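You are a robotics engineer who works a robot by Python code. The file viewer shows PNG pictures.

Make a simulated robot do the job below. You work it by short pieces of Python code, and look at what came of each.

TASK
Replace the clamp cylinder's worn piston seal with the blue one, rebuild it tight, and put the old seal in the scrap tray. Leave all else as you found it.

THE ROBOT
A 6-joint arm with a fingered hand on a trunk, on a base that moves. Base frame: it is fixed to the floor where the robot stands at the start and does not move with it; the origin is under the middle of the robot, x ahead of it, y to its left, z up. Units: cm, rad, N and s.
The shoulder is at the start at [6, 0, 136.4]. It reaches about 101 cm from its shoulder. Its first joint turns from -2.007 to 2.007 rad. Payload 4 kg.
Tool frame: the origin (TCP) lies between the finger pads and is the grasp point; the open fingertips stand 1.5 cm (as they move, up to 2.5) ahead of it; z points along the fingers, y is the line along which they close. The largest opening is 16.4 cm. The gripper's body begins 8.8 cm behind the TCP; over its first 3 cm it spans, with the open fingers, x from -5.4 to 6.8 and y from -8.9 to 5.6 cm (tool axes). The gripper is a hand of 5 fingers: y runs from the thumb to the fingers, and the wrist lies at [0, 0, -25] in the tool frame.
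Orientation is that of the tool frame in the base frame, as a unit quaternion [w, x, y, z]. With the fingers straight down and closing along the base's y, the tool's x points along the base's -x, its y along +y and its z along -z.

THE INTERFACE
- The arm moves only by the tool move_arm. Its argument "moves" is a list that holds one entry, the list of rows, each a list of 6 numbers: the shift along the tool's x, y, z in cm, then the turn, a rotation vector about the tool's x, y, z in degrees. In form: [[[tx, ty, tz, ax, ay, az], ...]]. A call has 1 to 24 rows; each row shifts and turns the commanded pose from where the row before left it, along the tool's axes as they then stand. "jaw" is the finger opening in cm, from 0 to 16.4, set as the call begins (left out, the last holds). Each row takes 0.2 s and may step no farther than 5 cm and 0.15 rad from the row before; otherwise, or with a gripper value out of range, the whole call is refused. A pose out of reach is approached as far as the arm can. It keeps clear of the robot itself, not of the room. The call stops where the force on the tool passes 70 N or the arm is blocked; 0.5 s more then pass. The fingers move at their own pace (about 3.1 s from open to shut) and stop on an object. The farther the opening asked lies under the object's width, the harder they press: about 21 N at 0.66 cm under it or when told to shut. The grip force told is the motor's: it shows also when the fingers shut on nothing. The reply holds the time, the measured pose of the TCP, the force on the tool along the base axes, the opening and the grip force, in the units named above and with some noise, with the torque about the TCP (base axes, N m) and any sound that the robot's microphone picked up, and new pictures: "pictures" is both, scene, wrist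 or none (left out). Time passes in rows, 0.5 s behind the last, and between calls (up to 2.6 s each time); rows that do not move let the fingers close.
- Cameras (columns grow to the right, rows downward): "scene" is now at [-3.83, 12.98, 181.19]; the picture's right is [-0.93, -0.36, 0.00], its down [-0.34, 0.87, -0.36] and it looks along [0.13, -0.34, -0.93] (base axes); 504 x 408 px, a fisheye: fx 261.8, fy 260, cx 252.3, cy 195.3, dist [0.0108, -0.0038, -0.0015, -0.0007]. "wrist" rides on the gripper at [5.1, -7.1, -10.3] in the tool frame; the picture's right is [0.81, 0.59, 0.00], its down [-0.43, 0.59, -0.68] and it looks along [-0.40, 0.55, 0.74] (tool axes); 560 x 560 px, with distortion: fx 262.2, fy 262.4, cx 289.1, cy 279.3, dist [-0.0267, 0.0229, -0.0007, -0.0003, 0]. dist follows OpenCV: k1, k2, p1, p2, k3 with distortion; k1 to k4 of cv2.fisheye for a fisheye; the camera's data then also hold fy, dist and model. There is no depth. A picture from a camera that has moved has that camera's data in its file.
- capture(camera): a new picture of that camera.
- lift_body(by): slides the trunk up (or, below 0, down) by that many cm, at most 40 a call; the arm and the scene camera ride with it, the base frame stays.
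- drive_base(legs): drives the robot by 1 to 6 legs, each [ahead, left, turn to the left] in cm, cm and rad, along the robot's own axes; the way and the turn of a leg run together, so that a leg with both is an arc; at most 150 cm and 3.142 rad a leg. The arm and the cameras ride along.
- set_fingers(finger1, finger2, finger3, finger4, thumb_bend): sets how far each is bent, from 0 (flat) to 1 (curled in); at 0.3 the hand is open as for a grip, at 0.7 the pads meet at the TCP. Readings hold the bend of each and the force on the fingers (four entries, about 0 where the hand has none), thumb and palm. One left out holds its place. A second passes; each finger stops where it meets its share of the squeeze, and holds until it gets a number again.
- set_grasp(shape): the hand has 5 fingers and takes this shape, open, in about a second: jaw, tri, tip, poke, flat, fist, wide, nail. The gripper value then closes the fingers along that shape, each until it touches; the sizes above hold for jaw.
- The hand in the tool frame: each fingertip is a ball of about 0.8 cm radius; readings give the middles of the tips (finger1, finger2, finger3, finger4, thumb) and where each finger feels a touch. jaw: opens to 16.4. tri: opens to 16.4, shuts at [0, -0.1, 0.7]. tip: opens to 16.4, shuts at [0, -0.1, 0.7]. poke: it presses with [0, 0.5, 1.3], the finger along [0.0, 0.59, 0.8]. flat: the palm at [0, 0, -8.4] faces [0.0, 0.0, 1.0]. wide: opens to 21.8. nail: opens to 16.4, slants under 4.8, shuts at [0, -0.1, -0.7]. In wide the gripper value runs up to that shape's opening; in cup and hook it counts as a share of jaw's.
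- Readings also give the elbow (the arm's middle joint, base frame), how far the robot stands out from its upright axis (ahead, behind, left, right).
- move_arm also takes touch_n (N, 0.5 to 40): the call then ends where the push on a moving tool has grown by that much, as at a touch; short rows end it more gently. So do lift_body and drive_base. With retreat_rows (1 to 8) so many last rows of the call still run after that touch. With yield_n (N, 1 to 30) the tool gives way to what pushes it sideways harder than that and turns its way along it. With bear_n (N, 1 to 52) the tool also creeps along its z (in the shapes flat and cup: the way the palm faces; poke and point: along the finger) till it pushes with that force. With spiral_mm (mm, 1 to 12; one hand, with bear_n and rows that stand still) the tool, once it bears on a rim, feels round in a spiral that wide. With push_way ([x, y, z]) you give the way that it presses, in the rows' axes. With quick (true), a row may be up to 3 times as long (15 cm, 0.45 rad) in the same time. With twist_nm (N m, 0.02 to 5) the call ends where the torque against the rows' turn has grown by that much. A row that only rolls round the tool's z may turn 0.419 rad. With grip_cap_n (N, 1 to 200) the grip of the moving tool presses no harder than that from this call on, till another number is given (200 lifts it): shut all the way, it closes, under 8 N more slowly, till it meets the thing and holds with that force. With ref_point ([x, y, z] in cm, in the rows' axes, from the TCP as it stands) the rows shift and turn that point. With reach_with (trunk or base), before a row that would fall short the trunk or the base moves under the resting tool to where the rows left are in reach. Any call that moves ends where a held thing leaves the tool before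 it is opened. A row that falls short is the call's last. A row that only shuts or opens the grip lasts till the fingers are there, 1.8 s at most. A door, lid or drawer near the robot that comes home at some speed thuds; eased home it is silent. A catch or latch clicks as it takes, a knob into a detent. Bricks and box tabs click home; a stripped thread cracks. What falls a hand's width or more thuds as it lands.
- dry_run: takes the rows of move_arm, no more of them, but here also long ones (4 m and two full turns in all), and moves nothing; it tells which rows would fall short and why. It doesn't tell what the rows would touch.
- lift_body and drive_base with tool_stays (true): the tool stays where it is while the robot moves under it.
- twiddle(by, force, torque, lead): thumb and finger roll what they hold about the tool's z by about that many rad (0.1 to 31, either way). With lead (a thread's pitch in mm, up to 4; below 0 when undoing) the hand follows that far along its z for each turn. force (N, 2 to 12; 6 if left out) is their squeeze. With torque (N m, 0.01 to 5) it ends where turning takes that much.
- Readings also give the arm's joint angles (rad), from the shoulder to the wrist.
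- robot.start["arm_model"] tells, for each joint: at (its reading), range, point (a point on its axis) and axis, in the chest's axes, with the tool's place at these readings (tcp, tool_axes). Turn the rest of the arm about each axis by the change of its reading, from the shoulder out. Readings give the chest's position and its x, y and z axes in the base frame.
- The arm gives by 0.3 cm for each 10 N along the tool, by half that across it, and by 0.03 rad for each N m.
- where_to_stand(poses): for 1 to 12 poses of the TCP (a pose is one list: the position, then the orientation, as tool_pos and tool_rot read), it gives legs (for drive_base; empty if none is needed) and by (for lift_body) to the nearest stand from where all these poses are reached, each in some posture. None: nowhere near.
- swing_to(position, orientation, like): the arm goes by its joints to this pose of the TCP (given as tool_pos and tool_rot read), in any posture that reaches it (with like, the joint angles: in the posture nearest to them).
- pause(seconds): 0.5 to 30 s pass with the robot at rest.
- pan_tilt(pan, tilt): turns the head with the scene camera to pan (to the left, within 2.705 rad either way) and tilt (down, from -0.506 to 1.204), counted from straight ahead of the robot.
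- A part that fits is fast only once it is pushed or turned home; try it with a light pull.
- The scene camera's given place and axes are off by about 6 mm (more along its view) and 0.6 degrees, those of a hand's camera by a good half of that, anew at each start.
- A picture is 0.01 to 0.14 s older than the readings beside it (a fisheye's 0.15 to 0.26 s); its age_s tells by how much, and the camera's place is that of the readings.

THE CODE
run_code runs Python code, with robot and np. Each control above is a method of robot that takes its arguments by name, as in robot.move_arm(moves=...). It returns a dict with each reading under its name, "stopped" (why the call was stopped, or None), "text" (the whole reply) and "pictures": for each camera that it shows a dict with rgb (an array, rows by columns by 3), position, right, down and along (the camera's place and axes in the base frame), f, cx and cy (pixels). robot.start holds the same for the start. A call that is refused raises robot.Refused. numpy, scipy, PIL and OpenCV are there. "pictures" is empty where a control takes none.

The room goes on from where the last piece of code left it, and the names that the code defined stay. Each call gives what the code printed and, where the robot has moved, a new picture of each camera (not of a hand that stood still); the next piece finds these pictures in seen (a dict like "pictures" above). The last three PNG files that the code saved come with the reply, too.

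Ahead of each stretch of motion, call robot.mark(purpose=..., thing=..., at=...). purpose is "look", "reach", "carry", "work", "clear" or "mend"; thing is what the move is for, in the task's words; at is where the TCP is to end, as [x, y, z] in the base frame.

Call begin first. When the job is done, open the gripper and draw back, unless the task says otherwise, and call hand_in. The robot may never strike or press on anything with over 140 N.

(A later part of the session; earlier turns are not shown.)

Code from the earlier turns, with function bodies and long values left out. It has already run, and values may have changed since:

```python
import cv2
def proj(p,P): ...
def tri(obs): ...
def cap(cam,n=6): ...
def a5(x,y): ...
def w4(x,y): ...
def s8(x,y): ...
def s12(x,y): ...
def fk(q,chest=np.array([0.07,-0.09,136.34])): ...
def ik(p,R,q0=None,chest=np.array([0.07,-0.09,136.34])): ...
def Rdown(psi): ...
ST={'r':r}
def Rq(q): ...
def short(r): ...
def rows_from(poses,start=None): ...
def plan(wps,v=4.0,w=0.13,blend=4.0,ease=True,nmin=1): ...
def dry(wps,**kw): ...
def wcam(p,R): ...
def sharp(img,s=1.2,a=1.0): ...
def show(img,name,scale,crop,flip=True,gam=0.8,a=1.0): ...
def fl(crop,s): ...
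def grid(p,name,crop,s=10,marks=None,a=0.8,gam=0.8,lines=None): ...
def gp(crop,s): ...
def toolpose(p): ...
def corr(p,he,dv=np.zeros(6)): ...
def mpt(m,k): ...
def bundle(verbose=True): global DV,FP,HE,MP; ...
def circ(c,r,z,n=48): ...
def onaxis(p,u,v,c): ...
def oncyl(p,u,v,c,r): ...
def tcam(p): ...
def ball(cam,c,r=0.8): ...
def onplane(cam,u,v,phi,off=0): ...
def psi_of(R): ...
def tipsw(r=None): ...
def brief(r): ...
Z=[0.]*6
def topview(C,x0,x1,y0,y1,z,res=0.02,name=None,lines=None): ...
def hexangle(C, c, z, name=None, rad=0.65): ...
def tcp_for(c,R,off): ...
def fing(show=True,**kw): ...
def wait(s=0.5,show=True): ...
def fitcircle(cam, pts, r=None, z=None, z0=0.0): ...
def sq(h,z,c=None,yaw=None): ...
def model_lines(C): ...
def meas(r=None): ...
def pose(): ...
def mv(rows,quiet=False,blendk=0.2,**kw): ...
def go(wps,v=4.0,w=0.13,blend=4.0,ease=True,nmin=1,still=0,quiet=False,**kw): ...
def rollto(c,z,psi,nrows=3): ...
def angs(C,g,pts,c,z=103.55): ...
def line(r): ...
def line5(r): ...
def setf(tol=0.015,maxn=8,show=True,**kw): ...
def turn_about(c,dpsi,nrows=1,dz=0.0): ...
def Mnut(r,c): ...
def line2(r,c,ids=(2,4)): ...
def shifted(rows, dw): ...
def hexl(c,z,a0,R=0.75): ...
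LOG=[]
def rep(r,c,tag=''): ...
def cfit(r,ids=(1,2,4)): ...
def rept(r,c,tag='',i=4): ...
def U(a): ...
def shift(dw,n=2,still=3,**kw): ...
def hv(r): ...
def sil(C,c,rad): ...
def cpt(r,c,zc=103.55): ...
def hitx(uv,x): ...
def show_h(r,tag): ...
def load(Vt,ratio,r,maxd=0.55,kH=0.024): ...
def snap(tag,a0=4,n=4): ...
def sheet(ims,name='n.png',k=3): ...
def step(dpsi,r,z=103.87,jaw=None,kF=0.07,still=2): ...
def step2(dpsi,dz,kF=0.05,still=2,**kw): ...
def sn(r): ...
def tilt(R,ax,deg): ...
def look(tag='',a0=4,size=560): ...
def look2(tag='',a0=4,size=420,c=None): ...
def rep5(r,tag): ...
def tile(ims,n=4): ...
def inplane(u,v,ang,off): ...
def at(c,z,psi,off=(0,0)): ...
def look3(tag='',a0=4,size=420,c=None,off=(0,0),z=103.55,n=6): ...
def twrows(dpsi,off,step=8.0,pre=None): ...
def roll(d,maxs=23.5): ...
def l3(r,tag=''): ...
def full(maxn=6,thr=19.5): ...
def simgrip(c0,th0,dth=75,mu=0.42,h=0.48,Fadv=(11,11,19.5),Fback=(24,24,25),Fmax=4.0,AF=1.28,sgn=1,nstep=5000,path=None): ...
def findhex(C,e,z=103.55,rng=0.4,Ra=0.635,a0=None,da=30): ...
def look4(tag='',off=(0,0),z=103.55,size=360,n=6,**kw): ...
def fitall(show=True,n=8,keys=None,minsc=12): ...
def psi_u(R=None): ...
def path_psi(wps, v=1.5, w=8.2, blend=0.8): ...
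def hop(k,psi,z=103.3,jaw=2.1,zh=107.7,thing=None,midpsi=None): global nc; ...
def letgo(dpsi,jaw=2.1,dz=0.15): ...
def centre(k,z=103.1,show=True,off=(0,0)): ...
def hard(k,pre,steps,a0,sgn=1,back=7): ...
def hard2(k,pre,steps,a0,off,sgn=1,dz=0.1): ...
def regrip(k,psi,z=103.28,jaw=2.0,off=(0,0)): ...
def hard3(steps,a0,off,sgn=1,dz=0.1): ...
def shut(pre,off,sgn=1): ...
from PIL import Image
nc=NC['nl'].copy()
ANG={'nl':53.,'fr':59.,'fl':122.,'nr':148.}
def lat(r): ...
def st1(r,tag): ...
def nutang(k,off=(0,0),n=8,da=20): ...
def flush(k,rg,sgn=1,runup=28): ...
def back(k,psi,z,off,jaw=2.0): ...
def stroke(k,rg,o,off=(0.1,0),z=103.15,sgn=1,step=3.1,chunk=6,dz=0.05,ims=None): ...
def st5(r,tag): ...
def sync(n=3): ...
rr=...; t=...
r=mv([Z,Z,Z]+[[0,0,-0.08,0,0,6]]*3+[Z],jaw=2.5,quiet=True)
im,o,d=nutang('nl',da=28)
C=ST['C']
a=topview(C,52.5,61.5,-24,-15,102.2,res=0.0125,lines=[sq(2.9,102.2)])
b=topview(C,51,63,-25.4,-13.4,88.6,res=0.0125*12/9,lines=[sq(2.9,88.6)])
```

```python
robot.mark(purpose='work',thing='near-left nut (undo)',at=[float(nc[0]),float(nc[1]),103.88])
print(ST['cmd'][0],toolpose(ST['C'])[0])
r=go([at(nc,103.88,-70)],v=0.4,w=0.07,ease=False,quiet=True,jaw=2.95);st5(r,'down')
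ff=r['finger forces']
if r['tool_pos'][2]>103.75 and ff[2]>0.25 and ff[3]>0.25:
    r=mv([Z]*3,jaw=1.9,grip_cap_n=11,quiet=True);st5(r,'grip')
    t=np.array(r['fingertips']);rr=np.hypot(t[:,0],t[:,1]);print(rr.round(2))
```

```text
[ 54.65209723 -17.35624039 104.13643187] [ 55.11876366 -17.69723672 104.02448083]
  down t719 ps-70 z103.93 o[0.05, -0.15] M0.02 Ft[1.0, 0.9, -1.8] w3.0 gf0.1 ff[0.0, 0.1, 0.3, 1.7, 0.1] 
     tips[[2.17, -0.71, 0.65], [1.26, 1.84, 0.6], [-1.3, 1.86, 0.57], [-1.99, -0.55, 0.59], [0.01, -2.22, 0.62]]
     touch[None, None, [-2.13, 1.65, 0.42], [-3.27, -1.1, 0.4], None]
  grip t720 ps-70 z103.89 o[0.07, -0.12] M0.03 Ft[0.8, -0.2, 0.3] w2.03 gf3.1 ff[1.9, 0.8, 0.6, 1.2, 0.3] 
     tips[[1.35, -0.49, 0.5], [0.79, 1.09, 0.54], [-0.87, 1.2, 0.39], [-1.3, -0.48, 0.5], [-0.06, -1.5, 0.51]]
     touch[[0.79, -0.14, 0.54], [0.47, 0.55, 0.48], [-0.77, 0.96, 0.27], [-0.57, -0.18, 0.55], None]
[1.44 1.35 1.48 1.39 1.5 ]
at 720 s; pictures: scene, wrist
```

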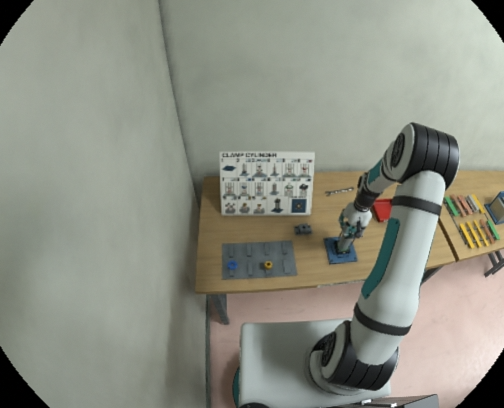

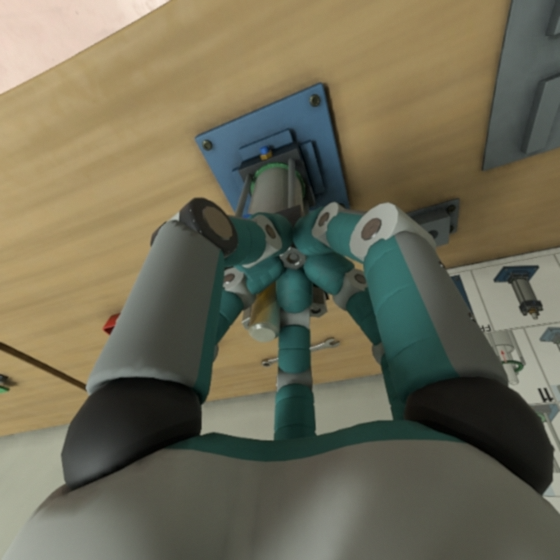

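```python
r=mv([[0,-0.05,0.03,0,0,0],[0,-0.05,0.03,0,0,0]]+twrows(20,(0,0),5.1),jaw=0.0,grip_cap_n=200,quiet=True);st5(r,'tw')
t=np.array(r['fingertips']);rr=np.hypot(t[:,0],t[:,1]);print(rr.round(2));ims=[look3('tw',a0=54)]
if rr.mean()>1.05:
    r=mv(twrows(11,(0,0),5.6),quiet=True);st5(r,'tw')
    t=np.array(r['fingertips']);rr=np.hypot(t[:,0],t[:,1]);print(rr.round(2));ims.append(look3('tw',a0=54))
sheet(ims,k=2)
```

```text
tw t722 ps-50 z103.84 o[-0.05, 0.12] M-0.11 Ft[1.6, 1.0, -0.3] w1.93 gf20.9 ff[15.0, 14.2, 14.7, 15.0, 8.2] 
     tips[[0.94, -0.23, 0.31], [0.66, 0.91, 0.34], [-0.9, 0.69, 0.17], [-0.89, -0.36, 0.32], [0.02, -0.91, 0.13]]
     touch[[0.7, -0.19, 0.23], [0.35, 0.58, 0.23], [-0.4, 0.63, 0.33], [-0.57, -0.19, 0.4], [-0.13, -0.58, 0.34]]
[0.97 1.12 1.13 0.96 0.91]
at 722 s; pictures: scene, wrist, n.png
```

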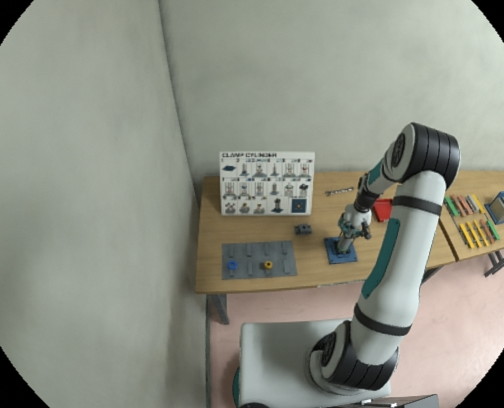

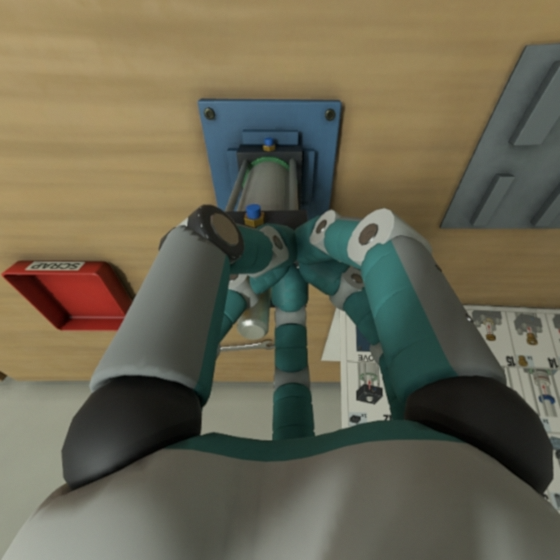

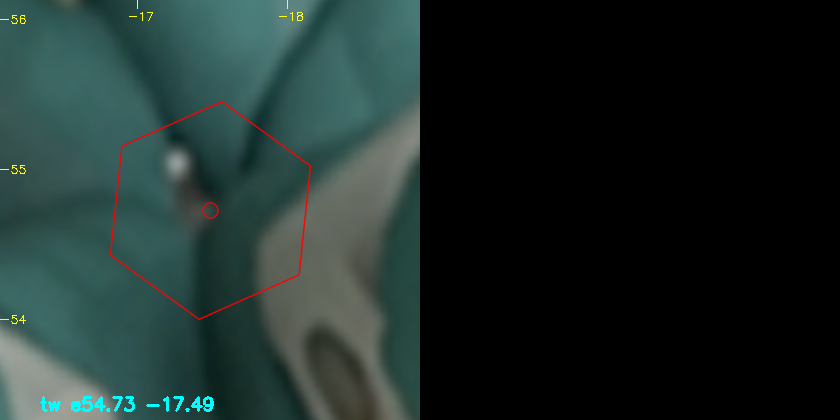

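```python
for s in (0.5,1.0,2.0):
    r=robot.pause(seconds=s);ST['r']=r;st5(r,'hold')
```

```text
hold t723 ps-50 z103.99 o[-0.07, 0.07] M0.02 Ft[3.6, -1.1, -6.0] w1.88 gf20.7 ff[14.1, 14.1, 12.5, 13.3, 21.2] 
     tips[[1.02, -0.32, 0.32], [0.74, 0.85, 0.39], [-0.68, 0.78, 0.26], [-0.97, -0.36, 0.33], [0.04, -0.72, 0.09]]
     touch[[0.63, -0.2, 0.38], [0.38, 0.61, 0.56], [-0.49, 0.62, 1.01], [-0.68, -0.12, 0.92], [-0.15, -0.69, 0.64]]
  hold t724 ps-50 z104.01 o[-0.09, 0.06] M-0.02 Ft[2.4, -1.4, -6.5] w1.82 gf21.0 ff[14.7, 14.6, 12.5, 14.4, 19.5] 
     tips[[0.91, -0.26, 0.31], [0.74, 0.85, 0.39], [-0.85, 0.79, 0.36], [-0.9, -0.45, 0.41], [0.04, -0.72, 0.09]]
     touch[[0.62, -0.19, 0.41], [0.36, 0.57, 0.58], [-0.43, 0.56, 1.01], [-0.72, -0.13, 0.84], [-0.1, -0.6, 0.51]]
  hold t726 ps-50 z104.02 o[-0.08, 0.05] M0.00 Ft[3.3, -0.2, -5.8] w1.82 gf20.7 ff[14.4, 14.2, 13.0, 15.2, 18.5] 
     tips[[0.91, -0.26, 0.31], [0.74, 0.85, 0.39], [-0.85, 0.79, 0.36], [-0.9, -0.45, 0.41], [0.04, -0.72, 0.09]]
     touch[[0.57, -0.18, 0.45], [0.33, 0.62, 0.64], [-0.6, 0.6, 0.98], [-0.71, -0.12, 1.03], [-0.1, -0.6, 0.65]]
at 726 s; pictures: scene, wrist
```

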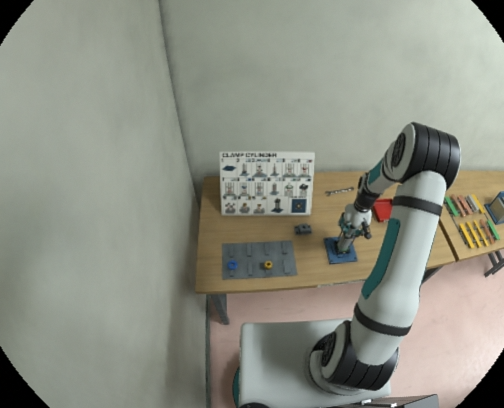

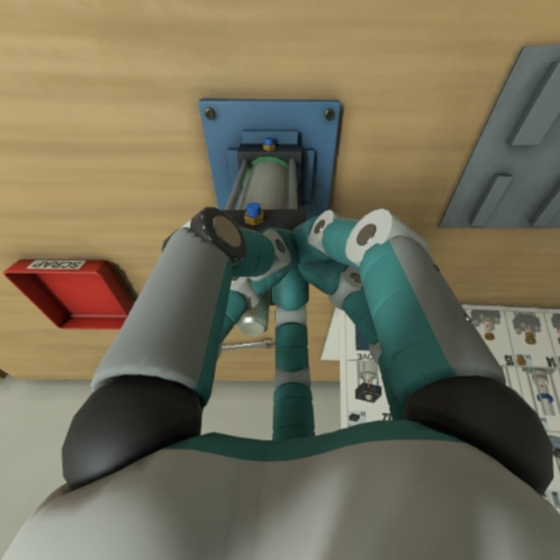

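```python
W=cap('wrist',10);C=corr(W,HE)
a=topview(C,51.5,58.5,-23.0,-16.0,99.66,res=0.01,lines=[sq(2.95,99.66)])
b=topview(C,51,63,-25.4,-13.4,88.6,res=12/700,lines=[sq(2.95,88.6)])
Image.fromarray(np.hstack([a[:700,:700],b[:700,:700]])).save('n2.png')
```

```text
at 726 s; pictures: n2.png
```

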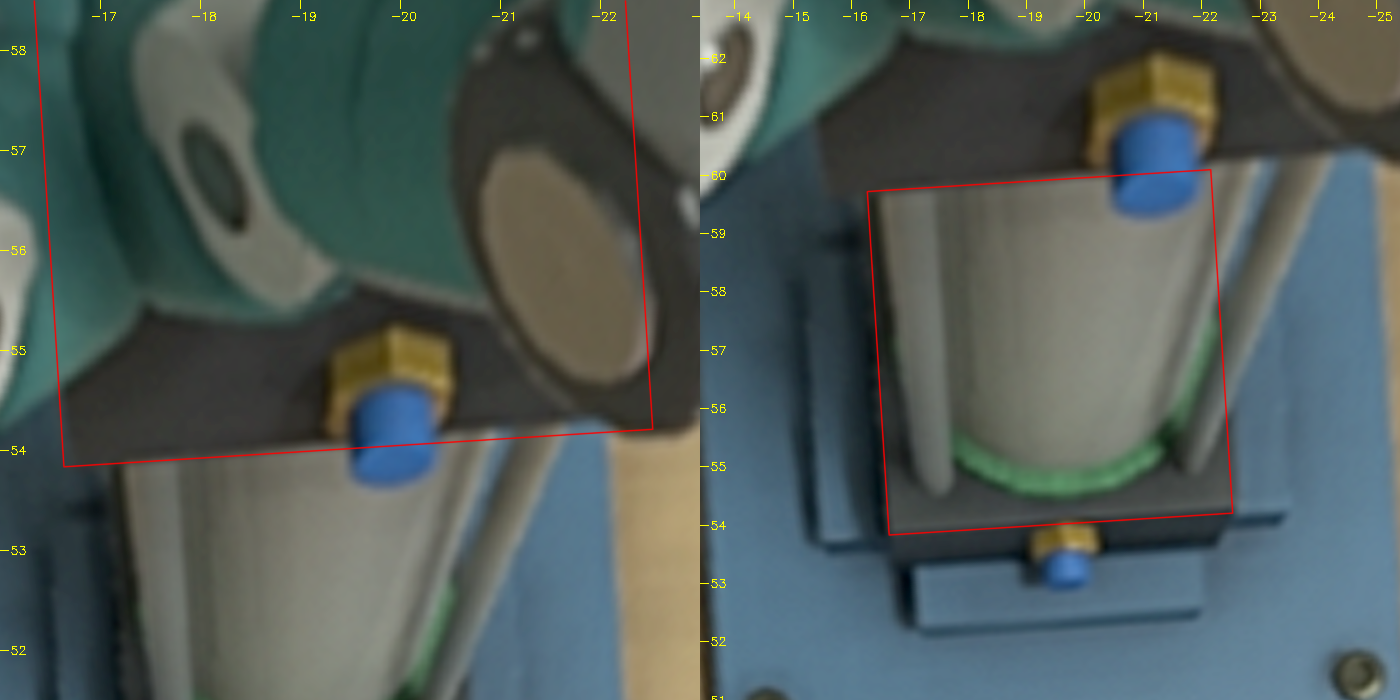

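```python
robot.mark(purpose='reach',thing='near-left nut',at=[float(nc[0]),float(nc[1]),103.82])
r=mv([Z,Z,[0,0,-0.1,0,0,3]],jaw=2.9,quiet=True)
r=go([at(nc,105.5,-59)],v=0.7,w=0.07,ease=False,quiet=True);st5(r,'up')
r=robot.set_grasp(shape='tip');ST['r']=r
r=go([at(nc,105.5,-52)],v=0.6,w=0.03,ease=False,quiet=True,jaw=2.2,still=8);st5(r,'tip')
if r['grasp_force']<2 and r['grip_width']<2.6:
    r=go([at(nc,103.85,-64)],v=0.5,w=0.07,ease=True,quiet=True,still=1);st5(r,'down')
    im,o,d=nutang('nl',da=28);print(ANG,o,d);sheet([im],k=1)
    pt,Rc,ang,x=fitall(show=False);print(pt,ang,x)
```

```text
up t729 ps-59 z105.33 o[0.07, -0.06] M0.00 Ft[-0.1, 0.0, -0.8] w2.99 gf0.1 ff[0.1, 0.0, 0.1, 0.0, 0.0] 
     tips[[2.21, -0.7, 0.58], [1.3, 1.93, 0.64], [-1.3, 1.84, 0.7], [-2.21, -0.66, 0.71], [0.03, -2.22, 0.67]]
     touchNone
  tip t733 ps-52 z105.53 o[0.02, 0.04] M-0.03 Ft[-0.3, -0.1, 0.6] w2.41 gf0.1 ff[0.0, 0.0, 0.0, 0.0, 0.0] 
     tips[[11.34, -3.61, -1.15], [1.17, 1.42, 0.62], [-1.04, 1.54, 0.67], [-10.96, -3.61, -0.72], [-0.07, -2.17, 0.58]]
     touchNone
  down t735 ps-64 z103.73 o[0.0, 0.04] M0.01 Ft[-0.2, -0.1, 0.4] w2.08 gf0.1 ff[0.0, 0.1, 0.2, 0.0, 0.0] 
     tips[[11.28, -3.68, -1.16], [1.13, 1.55, 0.7], [-1.11, 1.49, 0.63], [-11.24, -3.72, -1.17], [-0.04, -1.94, 0.66]]
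     touchNone
{'nl': 56.0, 'fr': 59.0, 'fl': 122.0, 'nr': 148.0} [-0.0087654   0.01797684] 2.0
[ 54.77785963 -17.40714777 103.74245295] {'nr': 14, 'nl': 58, 'fl': 8, 'fr': 0} [-0.10391123  0.08475469  0.10266299]
at 735 s; pictures: scene, wrist, n.png
```

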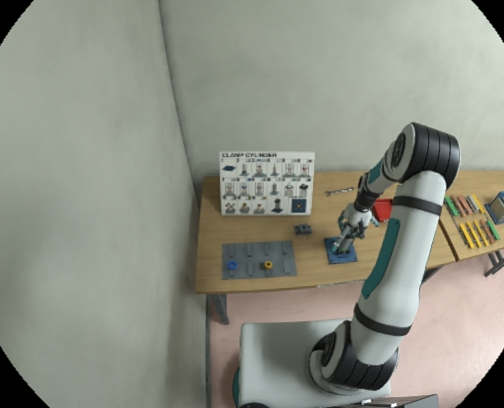

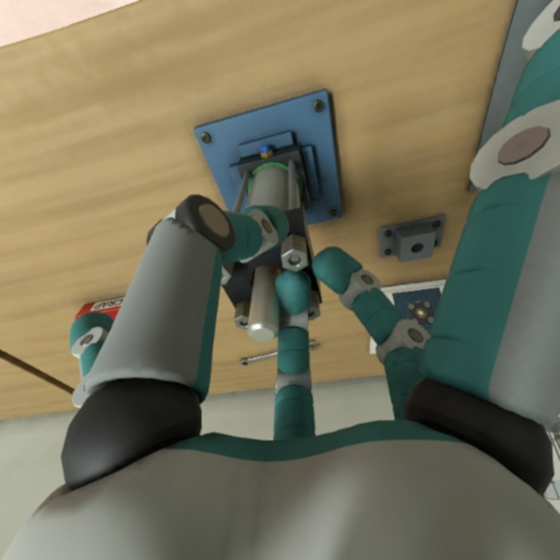

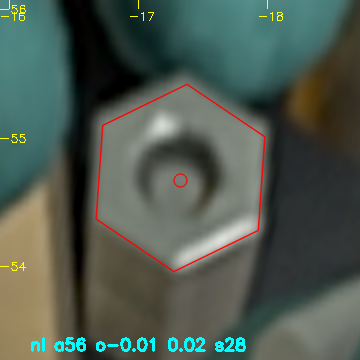

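```python
robot.mark(purpose='work',thing='near-left nut (undo)',at=[float(nc[0]),float(nc[1]),103.88])
r=mv([[0,0,-0.12,0,0,0]],quiet=True)
r=mv([Z]*5,jaw=0.0,grip_cap_n=200,quiet=True);r=full(2,17);st5(r,'grip')
t=np.array(r['fingertips'])[[1,2,4]];rr=np.hypot(t[:,0],t[:,1]);print(rr.round(2))
if rr.min()>0.95 and r['grasp_force']>14:
    r=mv(roll(71,23.9),quiet=True);st5(r,'fast')
    sheet([look3('tw',a0=57)],k=1)
```

```text
grip t738 ps-64 z103.98 o[0.0, -0.03] M-0.04 Ft[0.3, 1.7, 0.6] w0.87 gf14.6 ff[0.1, 10.2, 9.0, 0.0, 12.5] 
     tips[[10.01, -3.31, 0.02], [0.73, 0.99, 0.75], [-0.84, 0.96, 0.72], [-8.87, -2.9, 0.51], [0.03, -1.12, 0.57]]
     touch[None, [0.39, 0.72, 0.67], [-0.33, 0.71, 0.68], None, [0.02, -0.58, 0.6]]
[1.23 1.28 1.12]
  fast t739 ps7 z103.96 o[0.03, 0.03] M-0.12 Ft[-2.6, -0.3, 0.8] w0.93 gf20.9 ff[0.1, 13.5, 9.4, 0.0, 18.3] 
     tips[[9.94, -3.26, 0.01], [0.32, 1.22, 0.6], [-0.78, 0.77, 0.61], [-8.87, -2.9, 0.51], [-0.03, -1.08, 0.51]]
     touch[None, [0.47, 0.68, 0.6], [-0.26, 0.56, 0.58], None, [-0.06, -0.7, 0.57]]
at 739 s; pictures: scene, wrist, n.png
```

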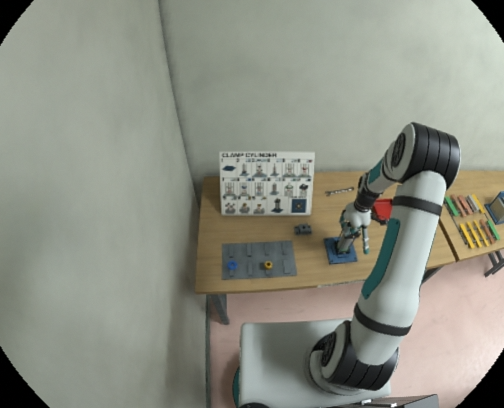

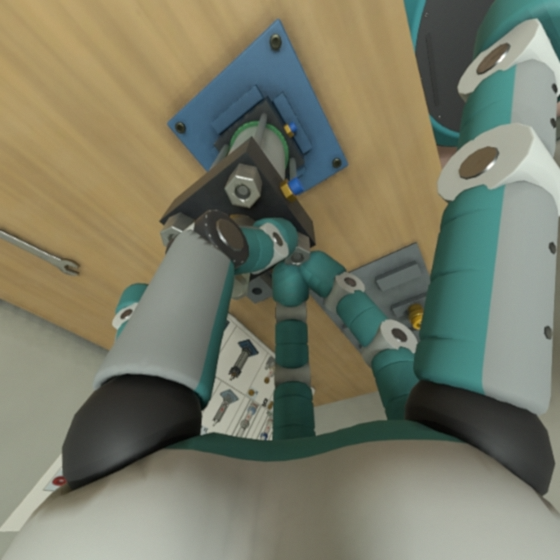

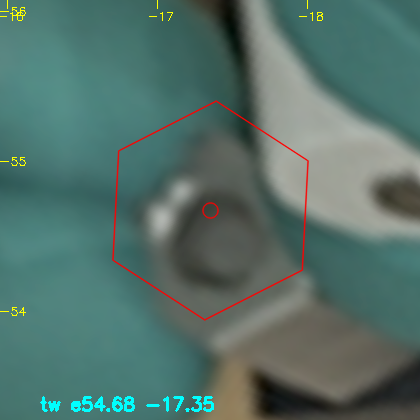

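```python
for tag,r in LOG:
    if 538<r['time_s']<567:
        t=np.array(r['fingertips']);T=r.get('touch') or [None]*5;p,R=meas(r)
        print(r['time_s'],tag,r['shape'],'p',r['tool_pos'],'ps%.0f'%psi_of(R),'F',r['force'],'M',r['moment'][2],'w',r['grip_width'],'gf',r['grasp_force'],'b',r['bend'],'ff',r['finger forces'][:5])
        print('     tips',t.tolist());print('     touch',T)
print([ (r['time_s'],tag,r['shape'],r['bend'],r['finger forces'],r['grasp_force']) for tag,r in LOG if r['time_s']<208][-25:])
```

```text
539.0 shut nail p [59.23, -21.45, 103.27] ps120 F [-1.4, 0.2, 5.2] M 0.07 w 0.68 gf 20.7 b [0.25, 0.73, 0.73, 0.23, 0.62] ff [0.1, 13.7, 14.4, 0.0, 20.3]
     tips [[9.04, -3.0, 0.42], [0.76, 0.82, -0.72], [-0.74, 0.94, -0.71], [-9.3, -2.93, 0.3], [-0.03, -1.14, -0.75]]
     touch [None, [0.29, 0.66, -0.06], [-0.37, 0.65, 0.08], None, [-0.24, -0.68, 0.0]]
539.0 grip nail p [59.23, -21.45, 103.27] ps120 F [-1.4, 0.2, 5.2] M 0.07 w 0.68 gf 20.7 b [0.25, 0.73, 0.73, 0.23, 0.62] ff [0.1, 13.7, 14.4, 0.0, 20.3]
     tips [[9.04, -3.0, 0.42], [0.76, 0.82, -0.72], [-0.74, 0.94, -0.71], [-9.3, -2.93, 0.3], [-0.03, -1.14, -0.75]]
     touch [None, [0.29, 0.66, -0.06], [-0.37, 0.65, 0.08], None, [-0.24, -0.68, 0.0]]
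540.4 tw nail p [59.38, -21.38, 103.45] ps169 F [-0.5, -1.7, 6.9] M -0.01 w 0.56 gf 20.7 b [0.27, 0.73, 0.73, 0.27, 0.62] ff [0.0, 16.1, 12.5, 0.1, 20.6]
     tips [[9.02, -2.73, 0.32], [0.34, 1.29, -0.67], [-1.08, 0.6, -0.61], [-8.98, -2.92, 0.51], [-0.03, -1.14, -0.75]]
     touch [None, [0.27, 0.57, 0.06], [-0.32, 0.59, 0.12], None, [0.21, -0.68, -0.02]]
541.5 f1 fingers p [59.35, -21.38, 103.46] ps169 F [-1.2, -1.2, 6.1] M -0.07 w 4.54 gf 26.0 b [0.44, 0.73, 0.73, 0.27, 0.62] ff [0.0, 17.0, 13.7, 0.2, 20.9]
     tips [[5.76, -1.79, 1.26], [0.34, 1.29, -0.67], [-0.98, 0.72, -0.66], [-8.98, -2.92, 0.51], [-0.03, -1.14, -0.75]]
     touch [None, [0.31, 0.55, 0.05], [-0.38, 0.63, 0.05], None, [0.37, -0.71, -0.02]]
542.5 f1 fingers p [59.29, -21.38, 103.44] ps169 F [-3.2, -1.1, 7.9] M -0.13 w 2.85 gf 24.1 b [0.53, 0.73, 0.73, 0.27, 0.62] ff [0.0, 14.4, 13.4, 0.1, 19.9]
     tips [[3.65, -1.17, 1.44], [0.37, 1.18, -0.55], [-0.98, 0.72, -0.66], [-8.98, -2.92, 0.51], [0.0, -0.92, -0.83]]
     touch [None, [0.46, 0.69, 0.1], [-0.35, 0.59, 0.1], None, [0.24, -0.65, -0.05]]
543.4 f1 fingers p [59.3, -21.37, 103.44] ps169 F [-3.3, -2.2, 2.1] M -0.1 w 0.96 gf 9.5 b [0.64, 0.73, 0.73, 0.27, 0.62] ff [0.1, 6.1, 6.4, 0.1, 5.9]
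     tips [[1.56, -0.45, 1.02], [0.4, 1.16, -0.68], [-0.98, 0.72, -0.66], [-8.98, -2.92, 0.51], [0.0, -0.92, -0.83]]
     touch [None, [0.41, 0.61, 0.03], [-0.42, 0.63, 0.1], None, [0.27, -0.76, 0.03]]
544.3 f1 fingers p [59.45, -21.39, 103.27] ps169 F [0.9, 0.5, 10.0] M -0.06 w 1.13 gf 0.0 b [0.67, 0.79, 0.78, 0.27, 0.64] ff [0.0, 0.1, 0.0, 0.0, 0.0]
     tips [[1.24, -0.39, 0.79], [0.93, -0.41, -1.34], [0.47, 0.72, -1.19], [-8.98, -2.92, 0.51], [-0.01, -0.1, -1.46]]
     touch [None, None, None, None, None]
545.8 up fingers p [59.55, -20.79, 108.56] ps-180 F [-0.3, 0.9, 0.3] M -0.02 w 0.84 gf 0.0 b [0.69, 0.8, 0.79, 0.27, 0.64] ff [0.0, 0.1, 0.0, 0.1, 0.0]
     tips [[0.86, -0.3, 0.67], [0.73, -0.41, -1.55], [0.42, 0.69, -1.28], [-8.98, -2.92, 0.51], [-0.01, -0.1, -1.46]]
     touch [None, None, None, None, None]
549.2 over nail p [58.62, -17.17, 108.11] ps-148 F [-0.3, -0.7, -0.3] M -0.02 w 8.13 gf 0.0 b [0.0, 0.71, 0.71, 0.0, 0.36] ff [0.0, 0.0, 0.1, 0.1, 0.1]
     tips [[11.19, -3.68, -0.98], [1.12, 1.5, -0.84], [-1.15, 1.48, -0.76], [-11.36, -3.59, -1.07], [0.01, -7.54, 0.75]]
     touch [None, None, None, None, None]
552.2 down nail p [58.83, -17.15, 103.17] ps-147 F [0.0, -0.2, -0.3] M 0.02 w 7.91 gf 0.1 b [0.12, 0.76, 0.76, 0.12, 0.38] ff [0.1, 0.0, 0.0, 0.0, 0.1]
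     tips [[10.63, -3.47, -0.46], [0.59, 0.82, -1.4], [-0.7, 0.7, -1.41], [-10.57, -3.51, -0.55], [-0.02, -5.29, 0.71]]
     touch [None, None, None, None, None]
561.6 again nail p [58.82, -17.15, 103.17] ps-147 F [-1.0, 0.3, 0.1] M 0.01 w 2.86 gf 0.0 b [0.08, 0.71, 0.72, 0.04, 0.57] ff [0.0, 0.0, 0.0, 0.1, 0.0]
     tips [[10.82, -3.49, -0.76], [1.11, 1.47, -0.95], [-1.11, 1.52, -0.93], [-11.12, -3.61, -0.84], [0.04, -2.1, -1.01]]
     touch [None, None, None, None, None]
562.9 again nail p [58.82, -17.15, 103.17] ps-147 F [-0.6, 0.5, 0.3] M -0.03 w 2.18 gf 0.0 b [0.08, 0.71, 0.71, 0.0, 0.59] ff [0.0, 0.1, 0.0, 0.0, 0.0]
     tips [[11.0, -3.62, -0.83], [1.03, 1.5, -0.79], [-1.08, 1.46, -0.67], [-11.31, -3.65, -1.13], [-0.03, -1.95, -0.78]]
     touch [None, None, None, None, None]
566.1 grip nail p [58.76, -17.22, 103.18] ps-143 F [1.0, 0.2, 3.1] M -0.02 w 0.58 gf 21.0 b [0.26, 0.73, 0.74, 0.26, 0.63] ff [0.0, 12.6, 11.3, 0.0, 19.0]
     tips [[8.98, -2.89, 0.51], [0.73, 1.17, -0.79], [-0.73, 0.8, -0.73], [-8.93, -2.87, 0.53], [0.01, -1.08, -0.68]]
     touch [None, [0.85, 0.5, 0.03], [-0.42, 0.35, -0.01], None, [0.31, -0.66, 0.1]]
[(196.1, 'hover', 'tip', [0.22, 0.68, 0.69, 0.2, 0.7], [0.0, 0.0, 0.1, 0.0, 0.0, 0.0], 21.1), (197.4, 'set', 'fingers', [0.26, 0.67, 0.69, 0.21, 0.69], [0.0, 0.0, 0.0, 0.0, 0.0, 0.0], 0.0), (198.3, 'set', 'fingers', [0.26, 0.69, 0.69, 0.21, 0.69], [0.0, 0.0, 0.0, 0.1, 0.1, 0.0], 0.1), (199.8, 'dn', 'fingers', [0.26, 0.71, 0.67, 0.21, 0.69], [0.0, 0.0, 0.0, 0.0, 0.0, 0.1], 0.2), (201.1, 'dn', 'fingers', [0.26, 0.71, 0.67, 0.21, 0.69], [0.0, 12.9, 0.1, 0.1, 0.1, 0.0], 6.2), (202.4, 'dn', 'fingers', [0.26, 0.71, 0.67, 0.21, 0.69], [0.0, 17.1, 0.1, 0.1, 0.0, 0.1], 9.1), (203.7, 'dn', 'fingers', [0.26, 0.73, 0.67, 0.21, 0.69], [0.1, 18.9, 0.0, 0.0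, 0.0, 0.0], 9.5), (204.7, 'dn', 'fingers', [0.26, 0.73, 0.68, 0.21, 0.7], [0.0, 16.8, 10.2, 0.0, 4.9, 0.0], 16.2), (206.0, 'dn', 'fingers', [0.26, 0.76, 0.68, 0.21, 0.68], [0.1, 18.9, 6.7, 0.0, 0.0, 0.0], 12.8), (207.4, 'up', 'fingers', [0.26, 0.7, 0.69, 0.21, 0.69], [0.0, 0.0, 0.0, 0.0, 0.0, 0.0], 0.0)]
at 739 s; pictures: none, as the robot has not moved
```

```python
def simgrip2(c0,th0,T0=9.,dth=70,mu=0.40,h=0.48,Fadv=(11,11,19.5),Fback=(24,24,25),Fmax=3.0,AF=1.30,nstep=5000,f1=None,piv=None):
    # f1=(advance force, push-back force, gap): a smooth ball at 342 deg; piv=(roll at which the rod meets the thumb)
    c0=np.array(c0,float);M=len(c0);th0=np.radians(np.array(th0,float))*np.ones(M)
    ang=np.radians([54,126,270]);e=np.stack([np.cos(ang),np.sin(ang)],1);t=np.stack([-e[:,1],e[:,0]],1)
    Ra=AF/2;Rc=Ra/np.cos(np.pi/6);k=165.;kt=165.;ks=100.
    rho=(c0@e.T)+Rc+0.02;m=rho.copy();s=np.zeros((M,3));u=np.zeros((M,2));Fadv=np.array(Fadv,float);Fback=np.array(Fback,float)
    ft=np.zeros((M,3,8));out=[];nclose=1500;dt=1/900.;th=th0.copy();dq=np.zeros((M,3,2));c=c0.copy();gain=np.zeros(M);T=np.zeros(M);roll_=0.
    e1=np.array([np.cos(np.radians(342)),np.sin(np.radians(342))]);m1=np.zeros(M);F1=np.zeros(M);Fp=np.zeros(M);npv=np.array([-0.85,0.53])
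    for it in range(nclose+nstep):
        w0=0 if it<nclose else np.radians(dth)/nstep;roll_+=w0
        g=np.clip(T-T0*100,0,None)*0.0002;gain+=g;w=w0-g;th=th+w
        cn=c0+u;dc=cn-c;c=cn
        fa=th[:,None]+np.arange(6)*np.pi/3;N=np.stack([np.cos(fa),np.sin(fa)],-1)
        V=c[:,None]+Rc*np.stack([np.cos(fa+np.pi/6),np.sin(fa+np.pi/6)],-1)
        vr=np.einsum('mvk,fk->mfv',V,e)-rho[...,None];vs=np.einsum('mvk,fk->mfv',V,t)-s[...,None]
        side=h-abs(vs);pen1=np.clip(np.minimum(vr,side),0,None)
        n1=np.where((vr<side)[...,None],e[None,:,None,:],-np.sign(vs)[...,None]*t[None,:,None,:]);P1=np.broadcast_to(V[:,None],(M,3,6,2))
        Q=rho[...,None,None]*e[None,:,None,:]+(s[...,None]+np.array([-h,h]))[...,None]*t[None,:,None,:]
        dd=np.einsum('mfqk,mvk->mfqv',Q-c[:,None,None],N);j=dd.argmax(-1);pen2=np.clip(Ra-dd.max(-1),0,None)
        n2=N[np.arange(M)[:,None,None],j]
        pen=np.concatenate([pen1,pen2],2);n=np.concatenate([n1,n2],2);P=np.concatenate([P1,Q],2)
        fn=k*pen;tt=np.stack([-n[...,1],n[...,0]],-1);rr=P-c[:,None,None]
        rel=dc[:,None,None]+w[:,None,None,None]*np.stack([-rr[...,1],rr[...,0]],-1)-dq[:,:,None]
        ft=np.clip(ft+kt*(rel*tt).sum(-1),-mu*fn,mu*fn)
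        Fc=fn[...,None]*n+ft[...,None]*tt;Ff=Fc.sum(2);T=(rr[...,0]*Fc[...,1]-rr[...,1]*Fc[...,0]).sum((1,2))
        Fs=Ff.copy();ov=np.clip(Q[:,1,0,0]-Q[:,0,1,0],0,None)*(abs(Q[:,1,0,1]-Q[:,0,1,1])<0.6)*0;Fr=(Fs*e).sum(-1);Fl=(Fs*t).sum(-1);sp=ks*(rho-m)
        lat=np.array([18,18,100.])*s+130*np.sign(s)*np.clip(abs(s)-0.3,0,None)
        drho=(Fr-sp)*dt;ds=(Fl-lat)*dt;rho=rho+drho;s=s+ds;dq=drho[...,None]*e+ds[...,None]*t
        m=m-0.0004*(sp<Fadv*min(1,0.1+it/1100))+np.clip(sp-Fback,0,None)/ks*0.1
        ext=np.zeros((M,2))
        if f1 is not None:
            if it==nclose-400: m1=c@e1+f1[2]
            if it>=nclose-400:
                F1=np.clip(60*(c@e1-m1),0,None);m1=m1-0.0008*(F1<f1[0])+np.clip(F1-f1[1],0,None)/60*0.1;ext-=F1[:,None]*e1
        if piv is not None:
            Fp=np.clip(60*(3.0*(roll_-np.radians(piv))-c@npv),0,None);ext+=Fp[:,None]*npv
        nu=np.linalg.norm(u,axis=1,keepdims=True)+1e-9;u=u+(ext-Ff.sum(1)-u/nu*np.minimum(20*nu,Fmax))*dt*0.5
        if it>=nclose and (it-nclose)%(nstep//35)==0: out.append((np.degrees(th),T/100,np.linalg.norm(Ff,axis=-1),c.copy(),s.copy(),np.degrees(gain),F1.copy(),Fp.copy()))
    return [np.array(x) for x in zip(*out)]
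import time;t0=time.time()
ph=np.arange(0,60,10.)  # flat normal angle (tool) at closing; the thumb is flush at 30
c0=np.tile([[0.05,0.]],(len(ph),1))
np.set_printoptions(linewidth=220,suppress=True)
for name,kw in (('base',{}),('F5',dict(Fmax=5)),('f1 passive',dict(f1=(0,24,0.0))),('f1 8N',dict(f1=(8,24,0.0))),('f1 15N',dict(f1=(15,24,0.0)))):
    o=simgrip2(c0,ph,**kw);print(name,'peak',o[1].max(0).round(2),'at',((o[0][o[1].argmax(0),range(len(ph))]-30)%60).round(0),'mean',o[1][12:].mean(0).round(2),'min',o[1][12:].min(0).round(2),'end c',o[3][-1,:,0].round(2))
    print('   T',o[1][::2,0].round(2))
print(time.time()-t0)
```

```text
base peak [0.37 0.47 0.47 0.34 0.34 0.36] at [18. 46. 46.  6.  6.  8.] mean [0.23 0.23 0.24 0.18 0.18 0.23] min [0.1  0.11 0.16 0.11 0.05 0.13] end c [-0.21 -0.06  0.05  0.41  0.5  -0.1 ]
   T [0.   0.04 0.05 0.08 0.12 0.11 0.11 0.11 0.14 0.19 0.24 0.3  0.37 0.22 0.22 0.25 0.3  0.35]
F5 peak [0.37 0.42 0.42 0.35 0.34 0.36] at [18. 44. 44.  6.  6.  8.] mean [0.23 0.22 0.23 0.18 0.19 0.23] min [0.1  0.11 0.16 0.11 0.05 0.13] end c [-0.19 -0.05  0.05  0.39  0.49 -0.1 ]
   T [0.   0.04 0.05 0.08 0.12 0.11 0.11 0.11 0.14 0.19 0.24 0.3  0.37 0.22 0.22 0.25 0.3  0.35]
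f1 passive peak [0.37 0.47 0.47 0.37 0.35 0.34] at [18. 46. 46.  6.  6.  6.] mean [0.23 0.23 0.24 0.19 0.23 0.22] min [0.1  0.11 0.16 0.11 0.12 0.14] end c [-0.21 -0.06  0.04  0.29  0.33 -0.11]
   T [0.   0.04 0.05 0.08 0.12 0.11 0.11 0.11 0.14 0.19 0.24 0.3  0.37 0.22 0.22 0.25 0.3  0.35]
f1 8N peak [0.4  0.52 0.48 0.26 0.29 0.29] at [22. 48. 46. 56. 12. 12.] mean [0.25 0.24 0.27 0.18 0.2  0.21] min [0.14 0.1  0.14 0.11 0.13 0.15] end c [-0.26 -0.36 -0.25 -0.04 -0.13 -0.2 ]
   T [-0.02  0.01  0.03  0.06  0.09  0.12  0.15  0.17  0.14  0.19  0.24  0.29  0.35  0.4   0.2   0.24  0.29  0.31]
f1 15N peak [0.39 0.49 0.42 0.3  0.3  0.28] at [22. 46. 60.  8.  8. 12.] mean [0.27 0.23 0.23 0.22 0.22 0.21] min [0.16 0.1  0.12 0.09 0.12 0.08] end c [-0.3  -0.42 -0.5  -0.12 -0.21 -0.24]
   T [-0.03 -0.01  0.01  0.04  0.06  0.1   0.16  0.2   0.22  0.26  0.24  0.29  0.34  0.39  0.2   0.24  0.29  0.33]
5.718372583389282
at 739 s; pictures: none, as the robot has not moved
```

```python
ph=np.array([0,10,15,20,30,35,45,55.]);c0=np.tile([[0.05,0.]],(len(ph),1))
o=simgrip2(c0,ph,dth=77)
for j in (2,5,7):
    print('delta0',ph[j]-30)
    for i in range(8,len(o[0]),2): print('  d%.0f T%.2f'%(o[0][i,j]-30,o[1][i,j]),'F',o[2][i,j].round(0),'c',o[3][i,j].round(2),'s',o[4][i,j].round(2))
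for kw in (dict(mu=0.3),dict(h=0.4),dict(h=0.3),dict(Fback=(18,18,22)),dict(mu=0.3,h=0.4,Fback=(20,20,23))):
    o=simgrip2(c0,ph,dth=77,**kw);print(kw,'peak',o[1].max(0).round(2),'at',((o[0][o[1].argmax(0),range(len(ph))]-30)).round(0))
```

```text
delta0 -15.0
  d3 T0.09 F [12. 14. 22.] c [ 0.   -0.01] s [0.24 0.23 0.09]
  d7 T0.12 F [12. 15. 22.] c [-0.01 -0.01] s [0.24 0.29 0.11]
  d11 T0.15 F [12. 16. 23.] c [-0.03 -0.01] s [0.24 0.3  0.12]
  d16 T0.17 F [12. 16. 23.] c [-0.06 -0.01] s [0.24 0.3  0.13]
  d20 T0.18 F [12. 17. 25.] c [-0.09 -0.01] s [0.24 0.31 0.14]
  d24 T0.19 F [12. 17. 26.] c [-0.13 -0.  ] s [0.24 0.31 0.15]
  d29 T0.20 F [12. 18. 27.] c [-0.17 -0.  ] s [0.26 0.31 0.16]
  d33 T0.26 F [13. 19. 29.] c [-0.2  -0.01] s [0.31 0.31 0.18]
  d37 T0.30 F [16. 17. 32.] c [-0.23 -0.04] s [0.34 0.3  0.2 ]
  d42 T0.39 F [20. 17. 35.] c [-0.23 -0.04] s [0.37 0.32 0.24]
  d46 T0.22 F [22. 10. 27.] c [-0.14 -0.03] s [0.36 0.29 0.1 ]
  d51 T0.21 F [21. 12. 27.] c [-0.05 -0.07] s [0.33 0.29 0.09]
  d55 T0.22 F [23. 13. 27.] c [-0.   -0.09] s [0.33 0.31 0.09]
  d59 T0.22 F [24. 15. 26.] c [ 0.04 -0.11] s [0.33 0.33 0.11]
delta0 5.0
  d23 T0.10 F [12. 13. 23.] c [0.01 0.06] s [0.24 0.21 0.08]
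  d27 T0.11 F [13. 13. 22.] c [0.02 0.07] s [0.27 0.24 0.08]
  d31 T0.12 F [13. 12. 22.] c [0.02 0.07] s [0.3  0.24 0.08]
  d36 T0.13 F [15. 12. 23.] c [0.05 0.05] s [0.31 0.24 0.09]
  d40 T0.14 F [16. 12. 24.] c [0.08 0.03] s [0.32 0.26 0.09]
  d44 T0.13 F [17. 12. 24.] c [0.11 0.01] s [0.33 0.28 0.09]
  d49 T0.12 F [18. 12. 24.] c [ 0.16 -0.  ] s [0.33 0.3  0.09]
  d53 T0.17 F [17. 13. 22.] c [ 0.22 -0.04] s [0.32 0.31 0.08]
  d57 T0.26 F [19. 15. 24.] c [ 0.24 -0.04] s [0.34 0.33 0.13]
  d62 T0.31 F [21. 16. 28.] c [ 0.25 -0.03] s [0.37 0.34 0.17]
  d66 T0.21 F [23. 14. 27.] c [ 0.33 -0.02] s [0.37 0.34 0.12]
  d71 T0.18 F [22. 15. 28.] c [ 0.41 -0.03] s [0.35 0.33 0.11]
  d75 T0.17 F [23. 15. 28.] c [ 0.46 -0.03] s [0.36 0.33 0.12]
  d79 T0.15 F [23. 15. 28.] c [ 0.51 -0.04] s [0.36 0.34 0.12]
delta0 25.0
  d43 T0.13 F [13. 12. 21.] c [-0.01  0.04] s [0.25 0.21 0.08]
  d47 T0.11 F [13. 12. 21.] c [0.   0.03] s [0.27 0.25 0.08]
  d51 T0.10 F [14. 12. 21.] c [0.02 0.02] s [0.28 0.29 0.08]
  d56 T0.06 F [13. 10. 21.] c [0.04 0.01] s [0.3  0.28 0.08]
  d60 T0.13 F [14. 14. 22.] c [0.03 0.02] s [0.28 0.31 0.1 ]
  d64 T0.18 F [15. 17. 23.] c [0.04 0.03] s [0.3  0.33 0.13]
  d69 T0.23 F [15. 20. 25.] c [0.04 0.06] s [0.3  0.36 0.16]
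  d73 T0.29 F [16. 23. 27.] c [0.05 0.08] s [0.3  0.38 0.19]
  d77 T0.20 F [12. 19. 27.] c [-0.03  0.05] s [0.24 0.31 0.15]
  d82 T0.21 F [12. 20. 28.] c [-0.07  0.05] s [0.24 0.31 0.16]
  d86 T0.22 F [12. 21. 30.] c [-0.11  0.06] s [0.23 0.31 0.18]
  d91 T0.25 F [12. 22. 31.] c [-0.14  0.05] s [0.29 0.31 0.19]
  d95 T0.32 F [14. 21. 33.] c [-0.16  0.03] s [0.32 0.32 0.21]
  d99 T0.33 F [17. 17. 34.] c [-0.21 -0.02] s [0.35 0.3  0.22]
{'mu': 0.3} peak [0.43 0.46 0.48 0.49 0.31 0.31 0.31 0.37] at [ 44.  46.  46.  47.  63.  64.  65. 102.]
{'h': 0.4} peak [0.49 0.43 0.44 0.45 0.43 0.51 0.59 0.47] at [33. 48. 51. 51. 50. 82. 85. 91.]
{'h': 0.3} peak [0.34 0.37 0.31 0.31 0.31 0.35 0.36 0.39] at [33. 35. 29. 49. 50. 82. 83. 84.]
{'Fback': (18, 18, 22)} peak [0.39 0.42 0.44 0.45 0.32 0.32 0.35 0.38] at [ 42.  43.  44.  45.  63.  64.  67. 102.]
{'mu': 0.3, 'h': 0.4, 'Fback': (20, 20, 23)} peak [0.52 0.43 0.48 0.49 0.47 0.51 0.63 0.41] at [36. 50. 53. 53. 52. 82. 87. 73.]
at 739 s; pictures: none, as the robot has not moved
```

```python
D0=np.arange(-35,25,7.5);OX=np.array([-0.3,-0.2,-0.1,0,0.1,0.2])
G=np.array([(d,x) for d in D0 for x in OX]);t0=time.time()
for kw in (dict(),dict(mu=0.33,h=0.42,Fback=(20,20,23)),dict(mu=0.45,h=0.52,Fback=(20,20,23))):
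    o=simgrip2(np.c_[G[:,1],np.zeros(len(G))],G[:,0]+30,T0=0.28,dth=70,**kw)
    print(kw);print('d0  \\ ox',OX,'| gain at 50 deg of roll | at 70 | end cx')
    for i,d in enumerate(D0):
        s=slice(i*len(OX),(i+1)*len(OX));print('%6.1f'%d,o[5][25,s].round(0),o[5][-1,s].round(0),o[3][-1,s,0].round(1))
print(time.time()-t0)
```

```text
{}
d0  \ ox [-0.3 -0.2 -0.1  0.   0.1  0.2] | gain at 50 deg of roll | at 70 | end cx
 -35.0 [ 0.  0.  0.  2. 12. 13.] [ 0.  0.  0. 22. 32. 33.] [-0.5 -0.5 -0.2  0.   0.2  0.2]
 -27.5 [ 0.  0.  0.  9.  9. 19.] [ 0.  0.  7. 29. 29. 39.] [-0.6 -0.5 -0.2  0.   0.1  0.2]
 -20.0 [0. 0. 0. 0. 0. 0.] [ 0.  0. 15. 15. 12.  0.] [-0.6 -0.6 -0.2 -0.2 -0.2  0.3]
 -12.5 [0. 0. 0. 2. 0. 0.] [ 0.  0. 21. 22.  0.  0.] [-0.7 -0.7 -0.4 -0.2  0.3  0.3]
  -5.0 [ 0.  0.  9. 10.  0.  0.] [ 0.  0. 29. 30.  6.  6.] [-0.7 -0.7 -0.2 -0.2  0.3  0.3]
   2.5 [ 0.  7. 16.  0.  0.  0.] [ 0. 27. 36. 12. 13. 14.] [-0.8 -0.4 -0.2  0.2  0.3  0.3]
  10.0 [ 0. 15.  0.  0.  0.  1.] [ 0. 35. 16. 15. 20. 21.] [-0.7 -0.4  0.1  0.1  0.3  0.3]
  17.5 [0. 0. 0. 3. 5. 7.] [ 0.  0. 16. 23. 25. 27.] [-0.8 -0.4  0.   0.1  0.2  0.3]
{'mu': 0.33, 'h': 0.42, 'Fback': (20, 20, 23)}
d0  \ ox [-0.3 -0.2 -0.1  0.   0.1  0.2] | gain at 50 deg of roll | at 70 | end cx
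 -35.0 [ 0.  2.  1.  1. 10. 11.] [ 0. 22. 21. 20. 30. 31.] [-1.1  0.   0.   0.1  0.1  0.2]
 -27.5 [ 0.  0.  0.  7.  8. 17.] [ 0.  0.  1. 26. 27. 37.] [-0.5 -0.5 -0.2  0.   0.1  0.2]
 -20.0 [ 0.  0.  0.  0. 14. 15.] [ 0.  1. 10. 11. 34. 35.] [-0.6 -0.4 -0.3 -0.2  0.1  0.1]
 -12.5 [ 0.  0.  0.  0.  0. 23.] [ 0.  7. 17. 18. 18. 43.] [-0.7 -0.5 -0.3 -0.2 -0.2  0.1]
  -5.0 [0. 0. 4. 6. 6. 0.] [ 0. 14. 24. 26. 26.  1.] [-0.8 -0.5 -0.3 -0.2 -0.2  0.2]
   2.5 [ 0.  2. 11. 13.  0.  0.] [ 0. 22. 31. 33.  8.  8.] [-0.7 -0.4 -0.2 -0.2  0.2  0.2]
  10.0 [ 0. 11. 19.  0.  0.  0.] [ 0. 31. 39. 15. 16. 16.] [-0.7 -0.4 -0.3  0.2  0.2  0.2]
  17.5 [ 0. 17.  0.  1.  3.  3.] [ 0. 37. 15. 21. 23. 23.] [-0.9 -0.4  0.   0.1  0.2  0.2]
{'mu': 0.45, 'h': 0.52, 'Fback': (20, 20, 23)}
d0  \ ox [-0.3 -0.2 -0.1  0.   0.1  0.2] | gain at 50 deg of roll | at 70 | end cx
 -35.0 [ 0.  0.  0.  5.  0. 13.] [ 0.  0.  1. 25.  0. 33.] [-0.5 -0.5 -0.2  0.   0.2  0.3]
 -27.5 [ 0.  0.  0.  0. 12.  0.] [ 0.  0.  8.  8. 32.  0.] [-0.6 -0.5 -0.2 -0.2  0.1  0.4]
 -20.0 [0. 0. 0. 0. 0. 0.] [ 0.  0. 16. 16.  0.  0.] [-0.6 -0.6 -0.2 -0.2  0.3  0.4]
 -12.5 [0. 0. 4. 3. 0. 0.] [ 0.  0. 24. 23.  0.  1.] [-0.7 -0.7 -0.2 -0.2  0.3  0.4]
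  -5.0 [ 0.  0. 11.  0.  0.  0.] [ 0.  0. 31.  2.  6.  7.] [-0.7 -0.7 -0.2  0.2  0.3  0.4]
   2.5 [ 0. 11. 19.  0.  0.  0.] [ 0. 31. 39. 10. 14. 14.] [-0.8 -0.3 -0.2  0.2  0.3  0.4]
  10.0 [0. 0. 0. 0. 1. 1.] [ 0.  0. 12. 17. 20. 21.] [-0.8 -0.6  0.   0.2  0.3  0.3]
  17.5 [0. 0. 0. 0. 6. 7.] [ 0.  0. 19. 18. 26. 27.] [-0.8 -0.4  0.   0.   0.2  0.3]
7.3845319747924805
at 739 s; pictures: none, as the robot has not moved
```

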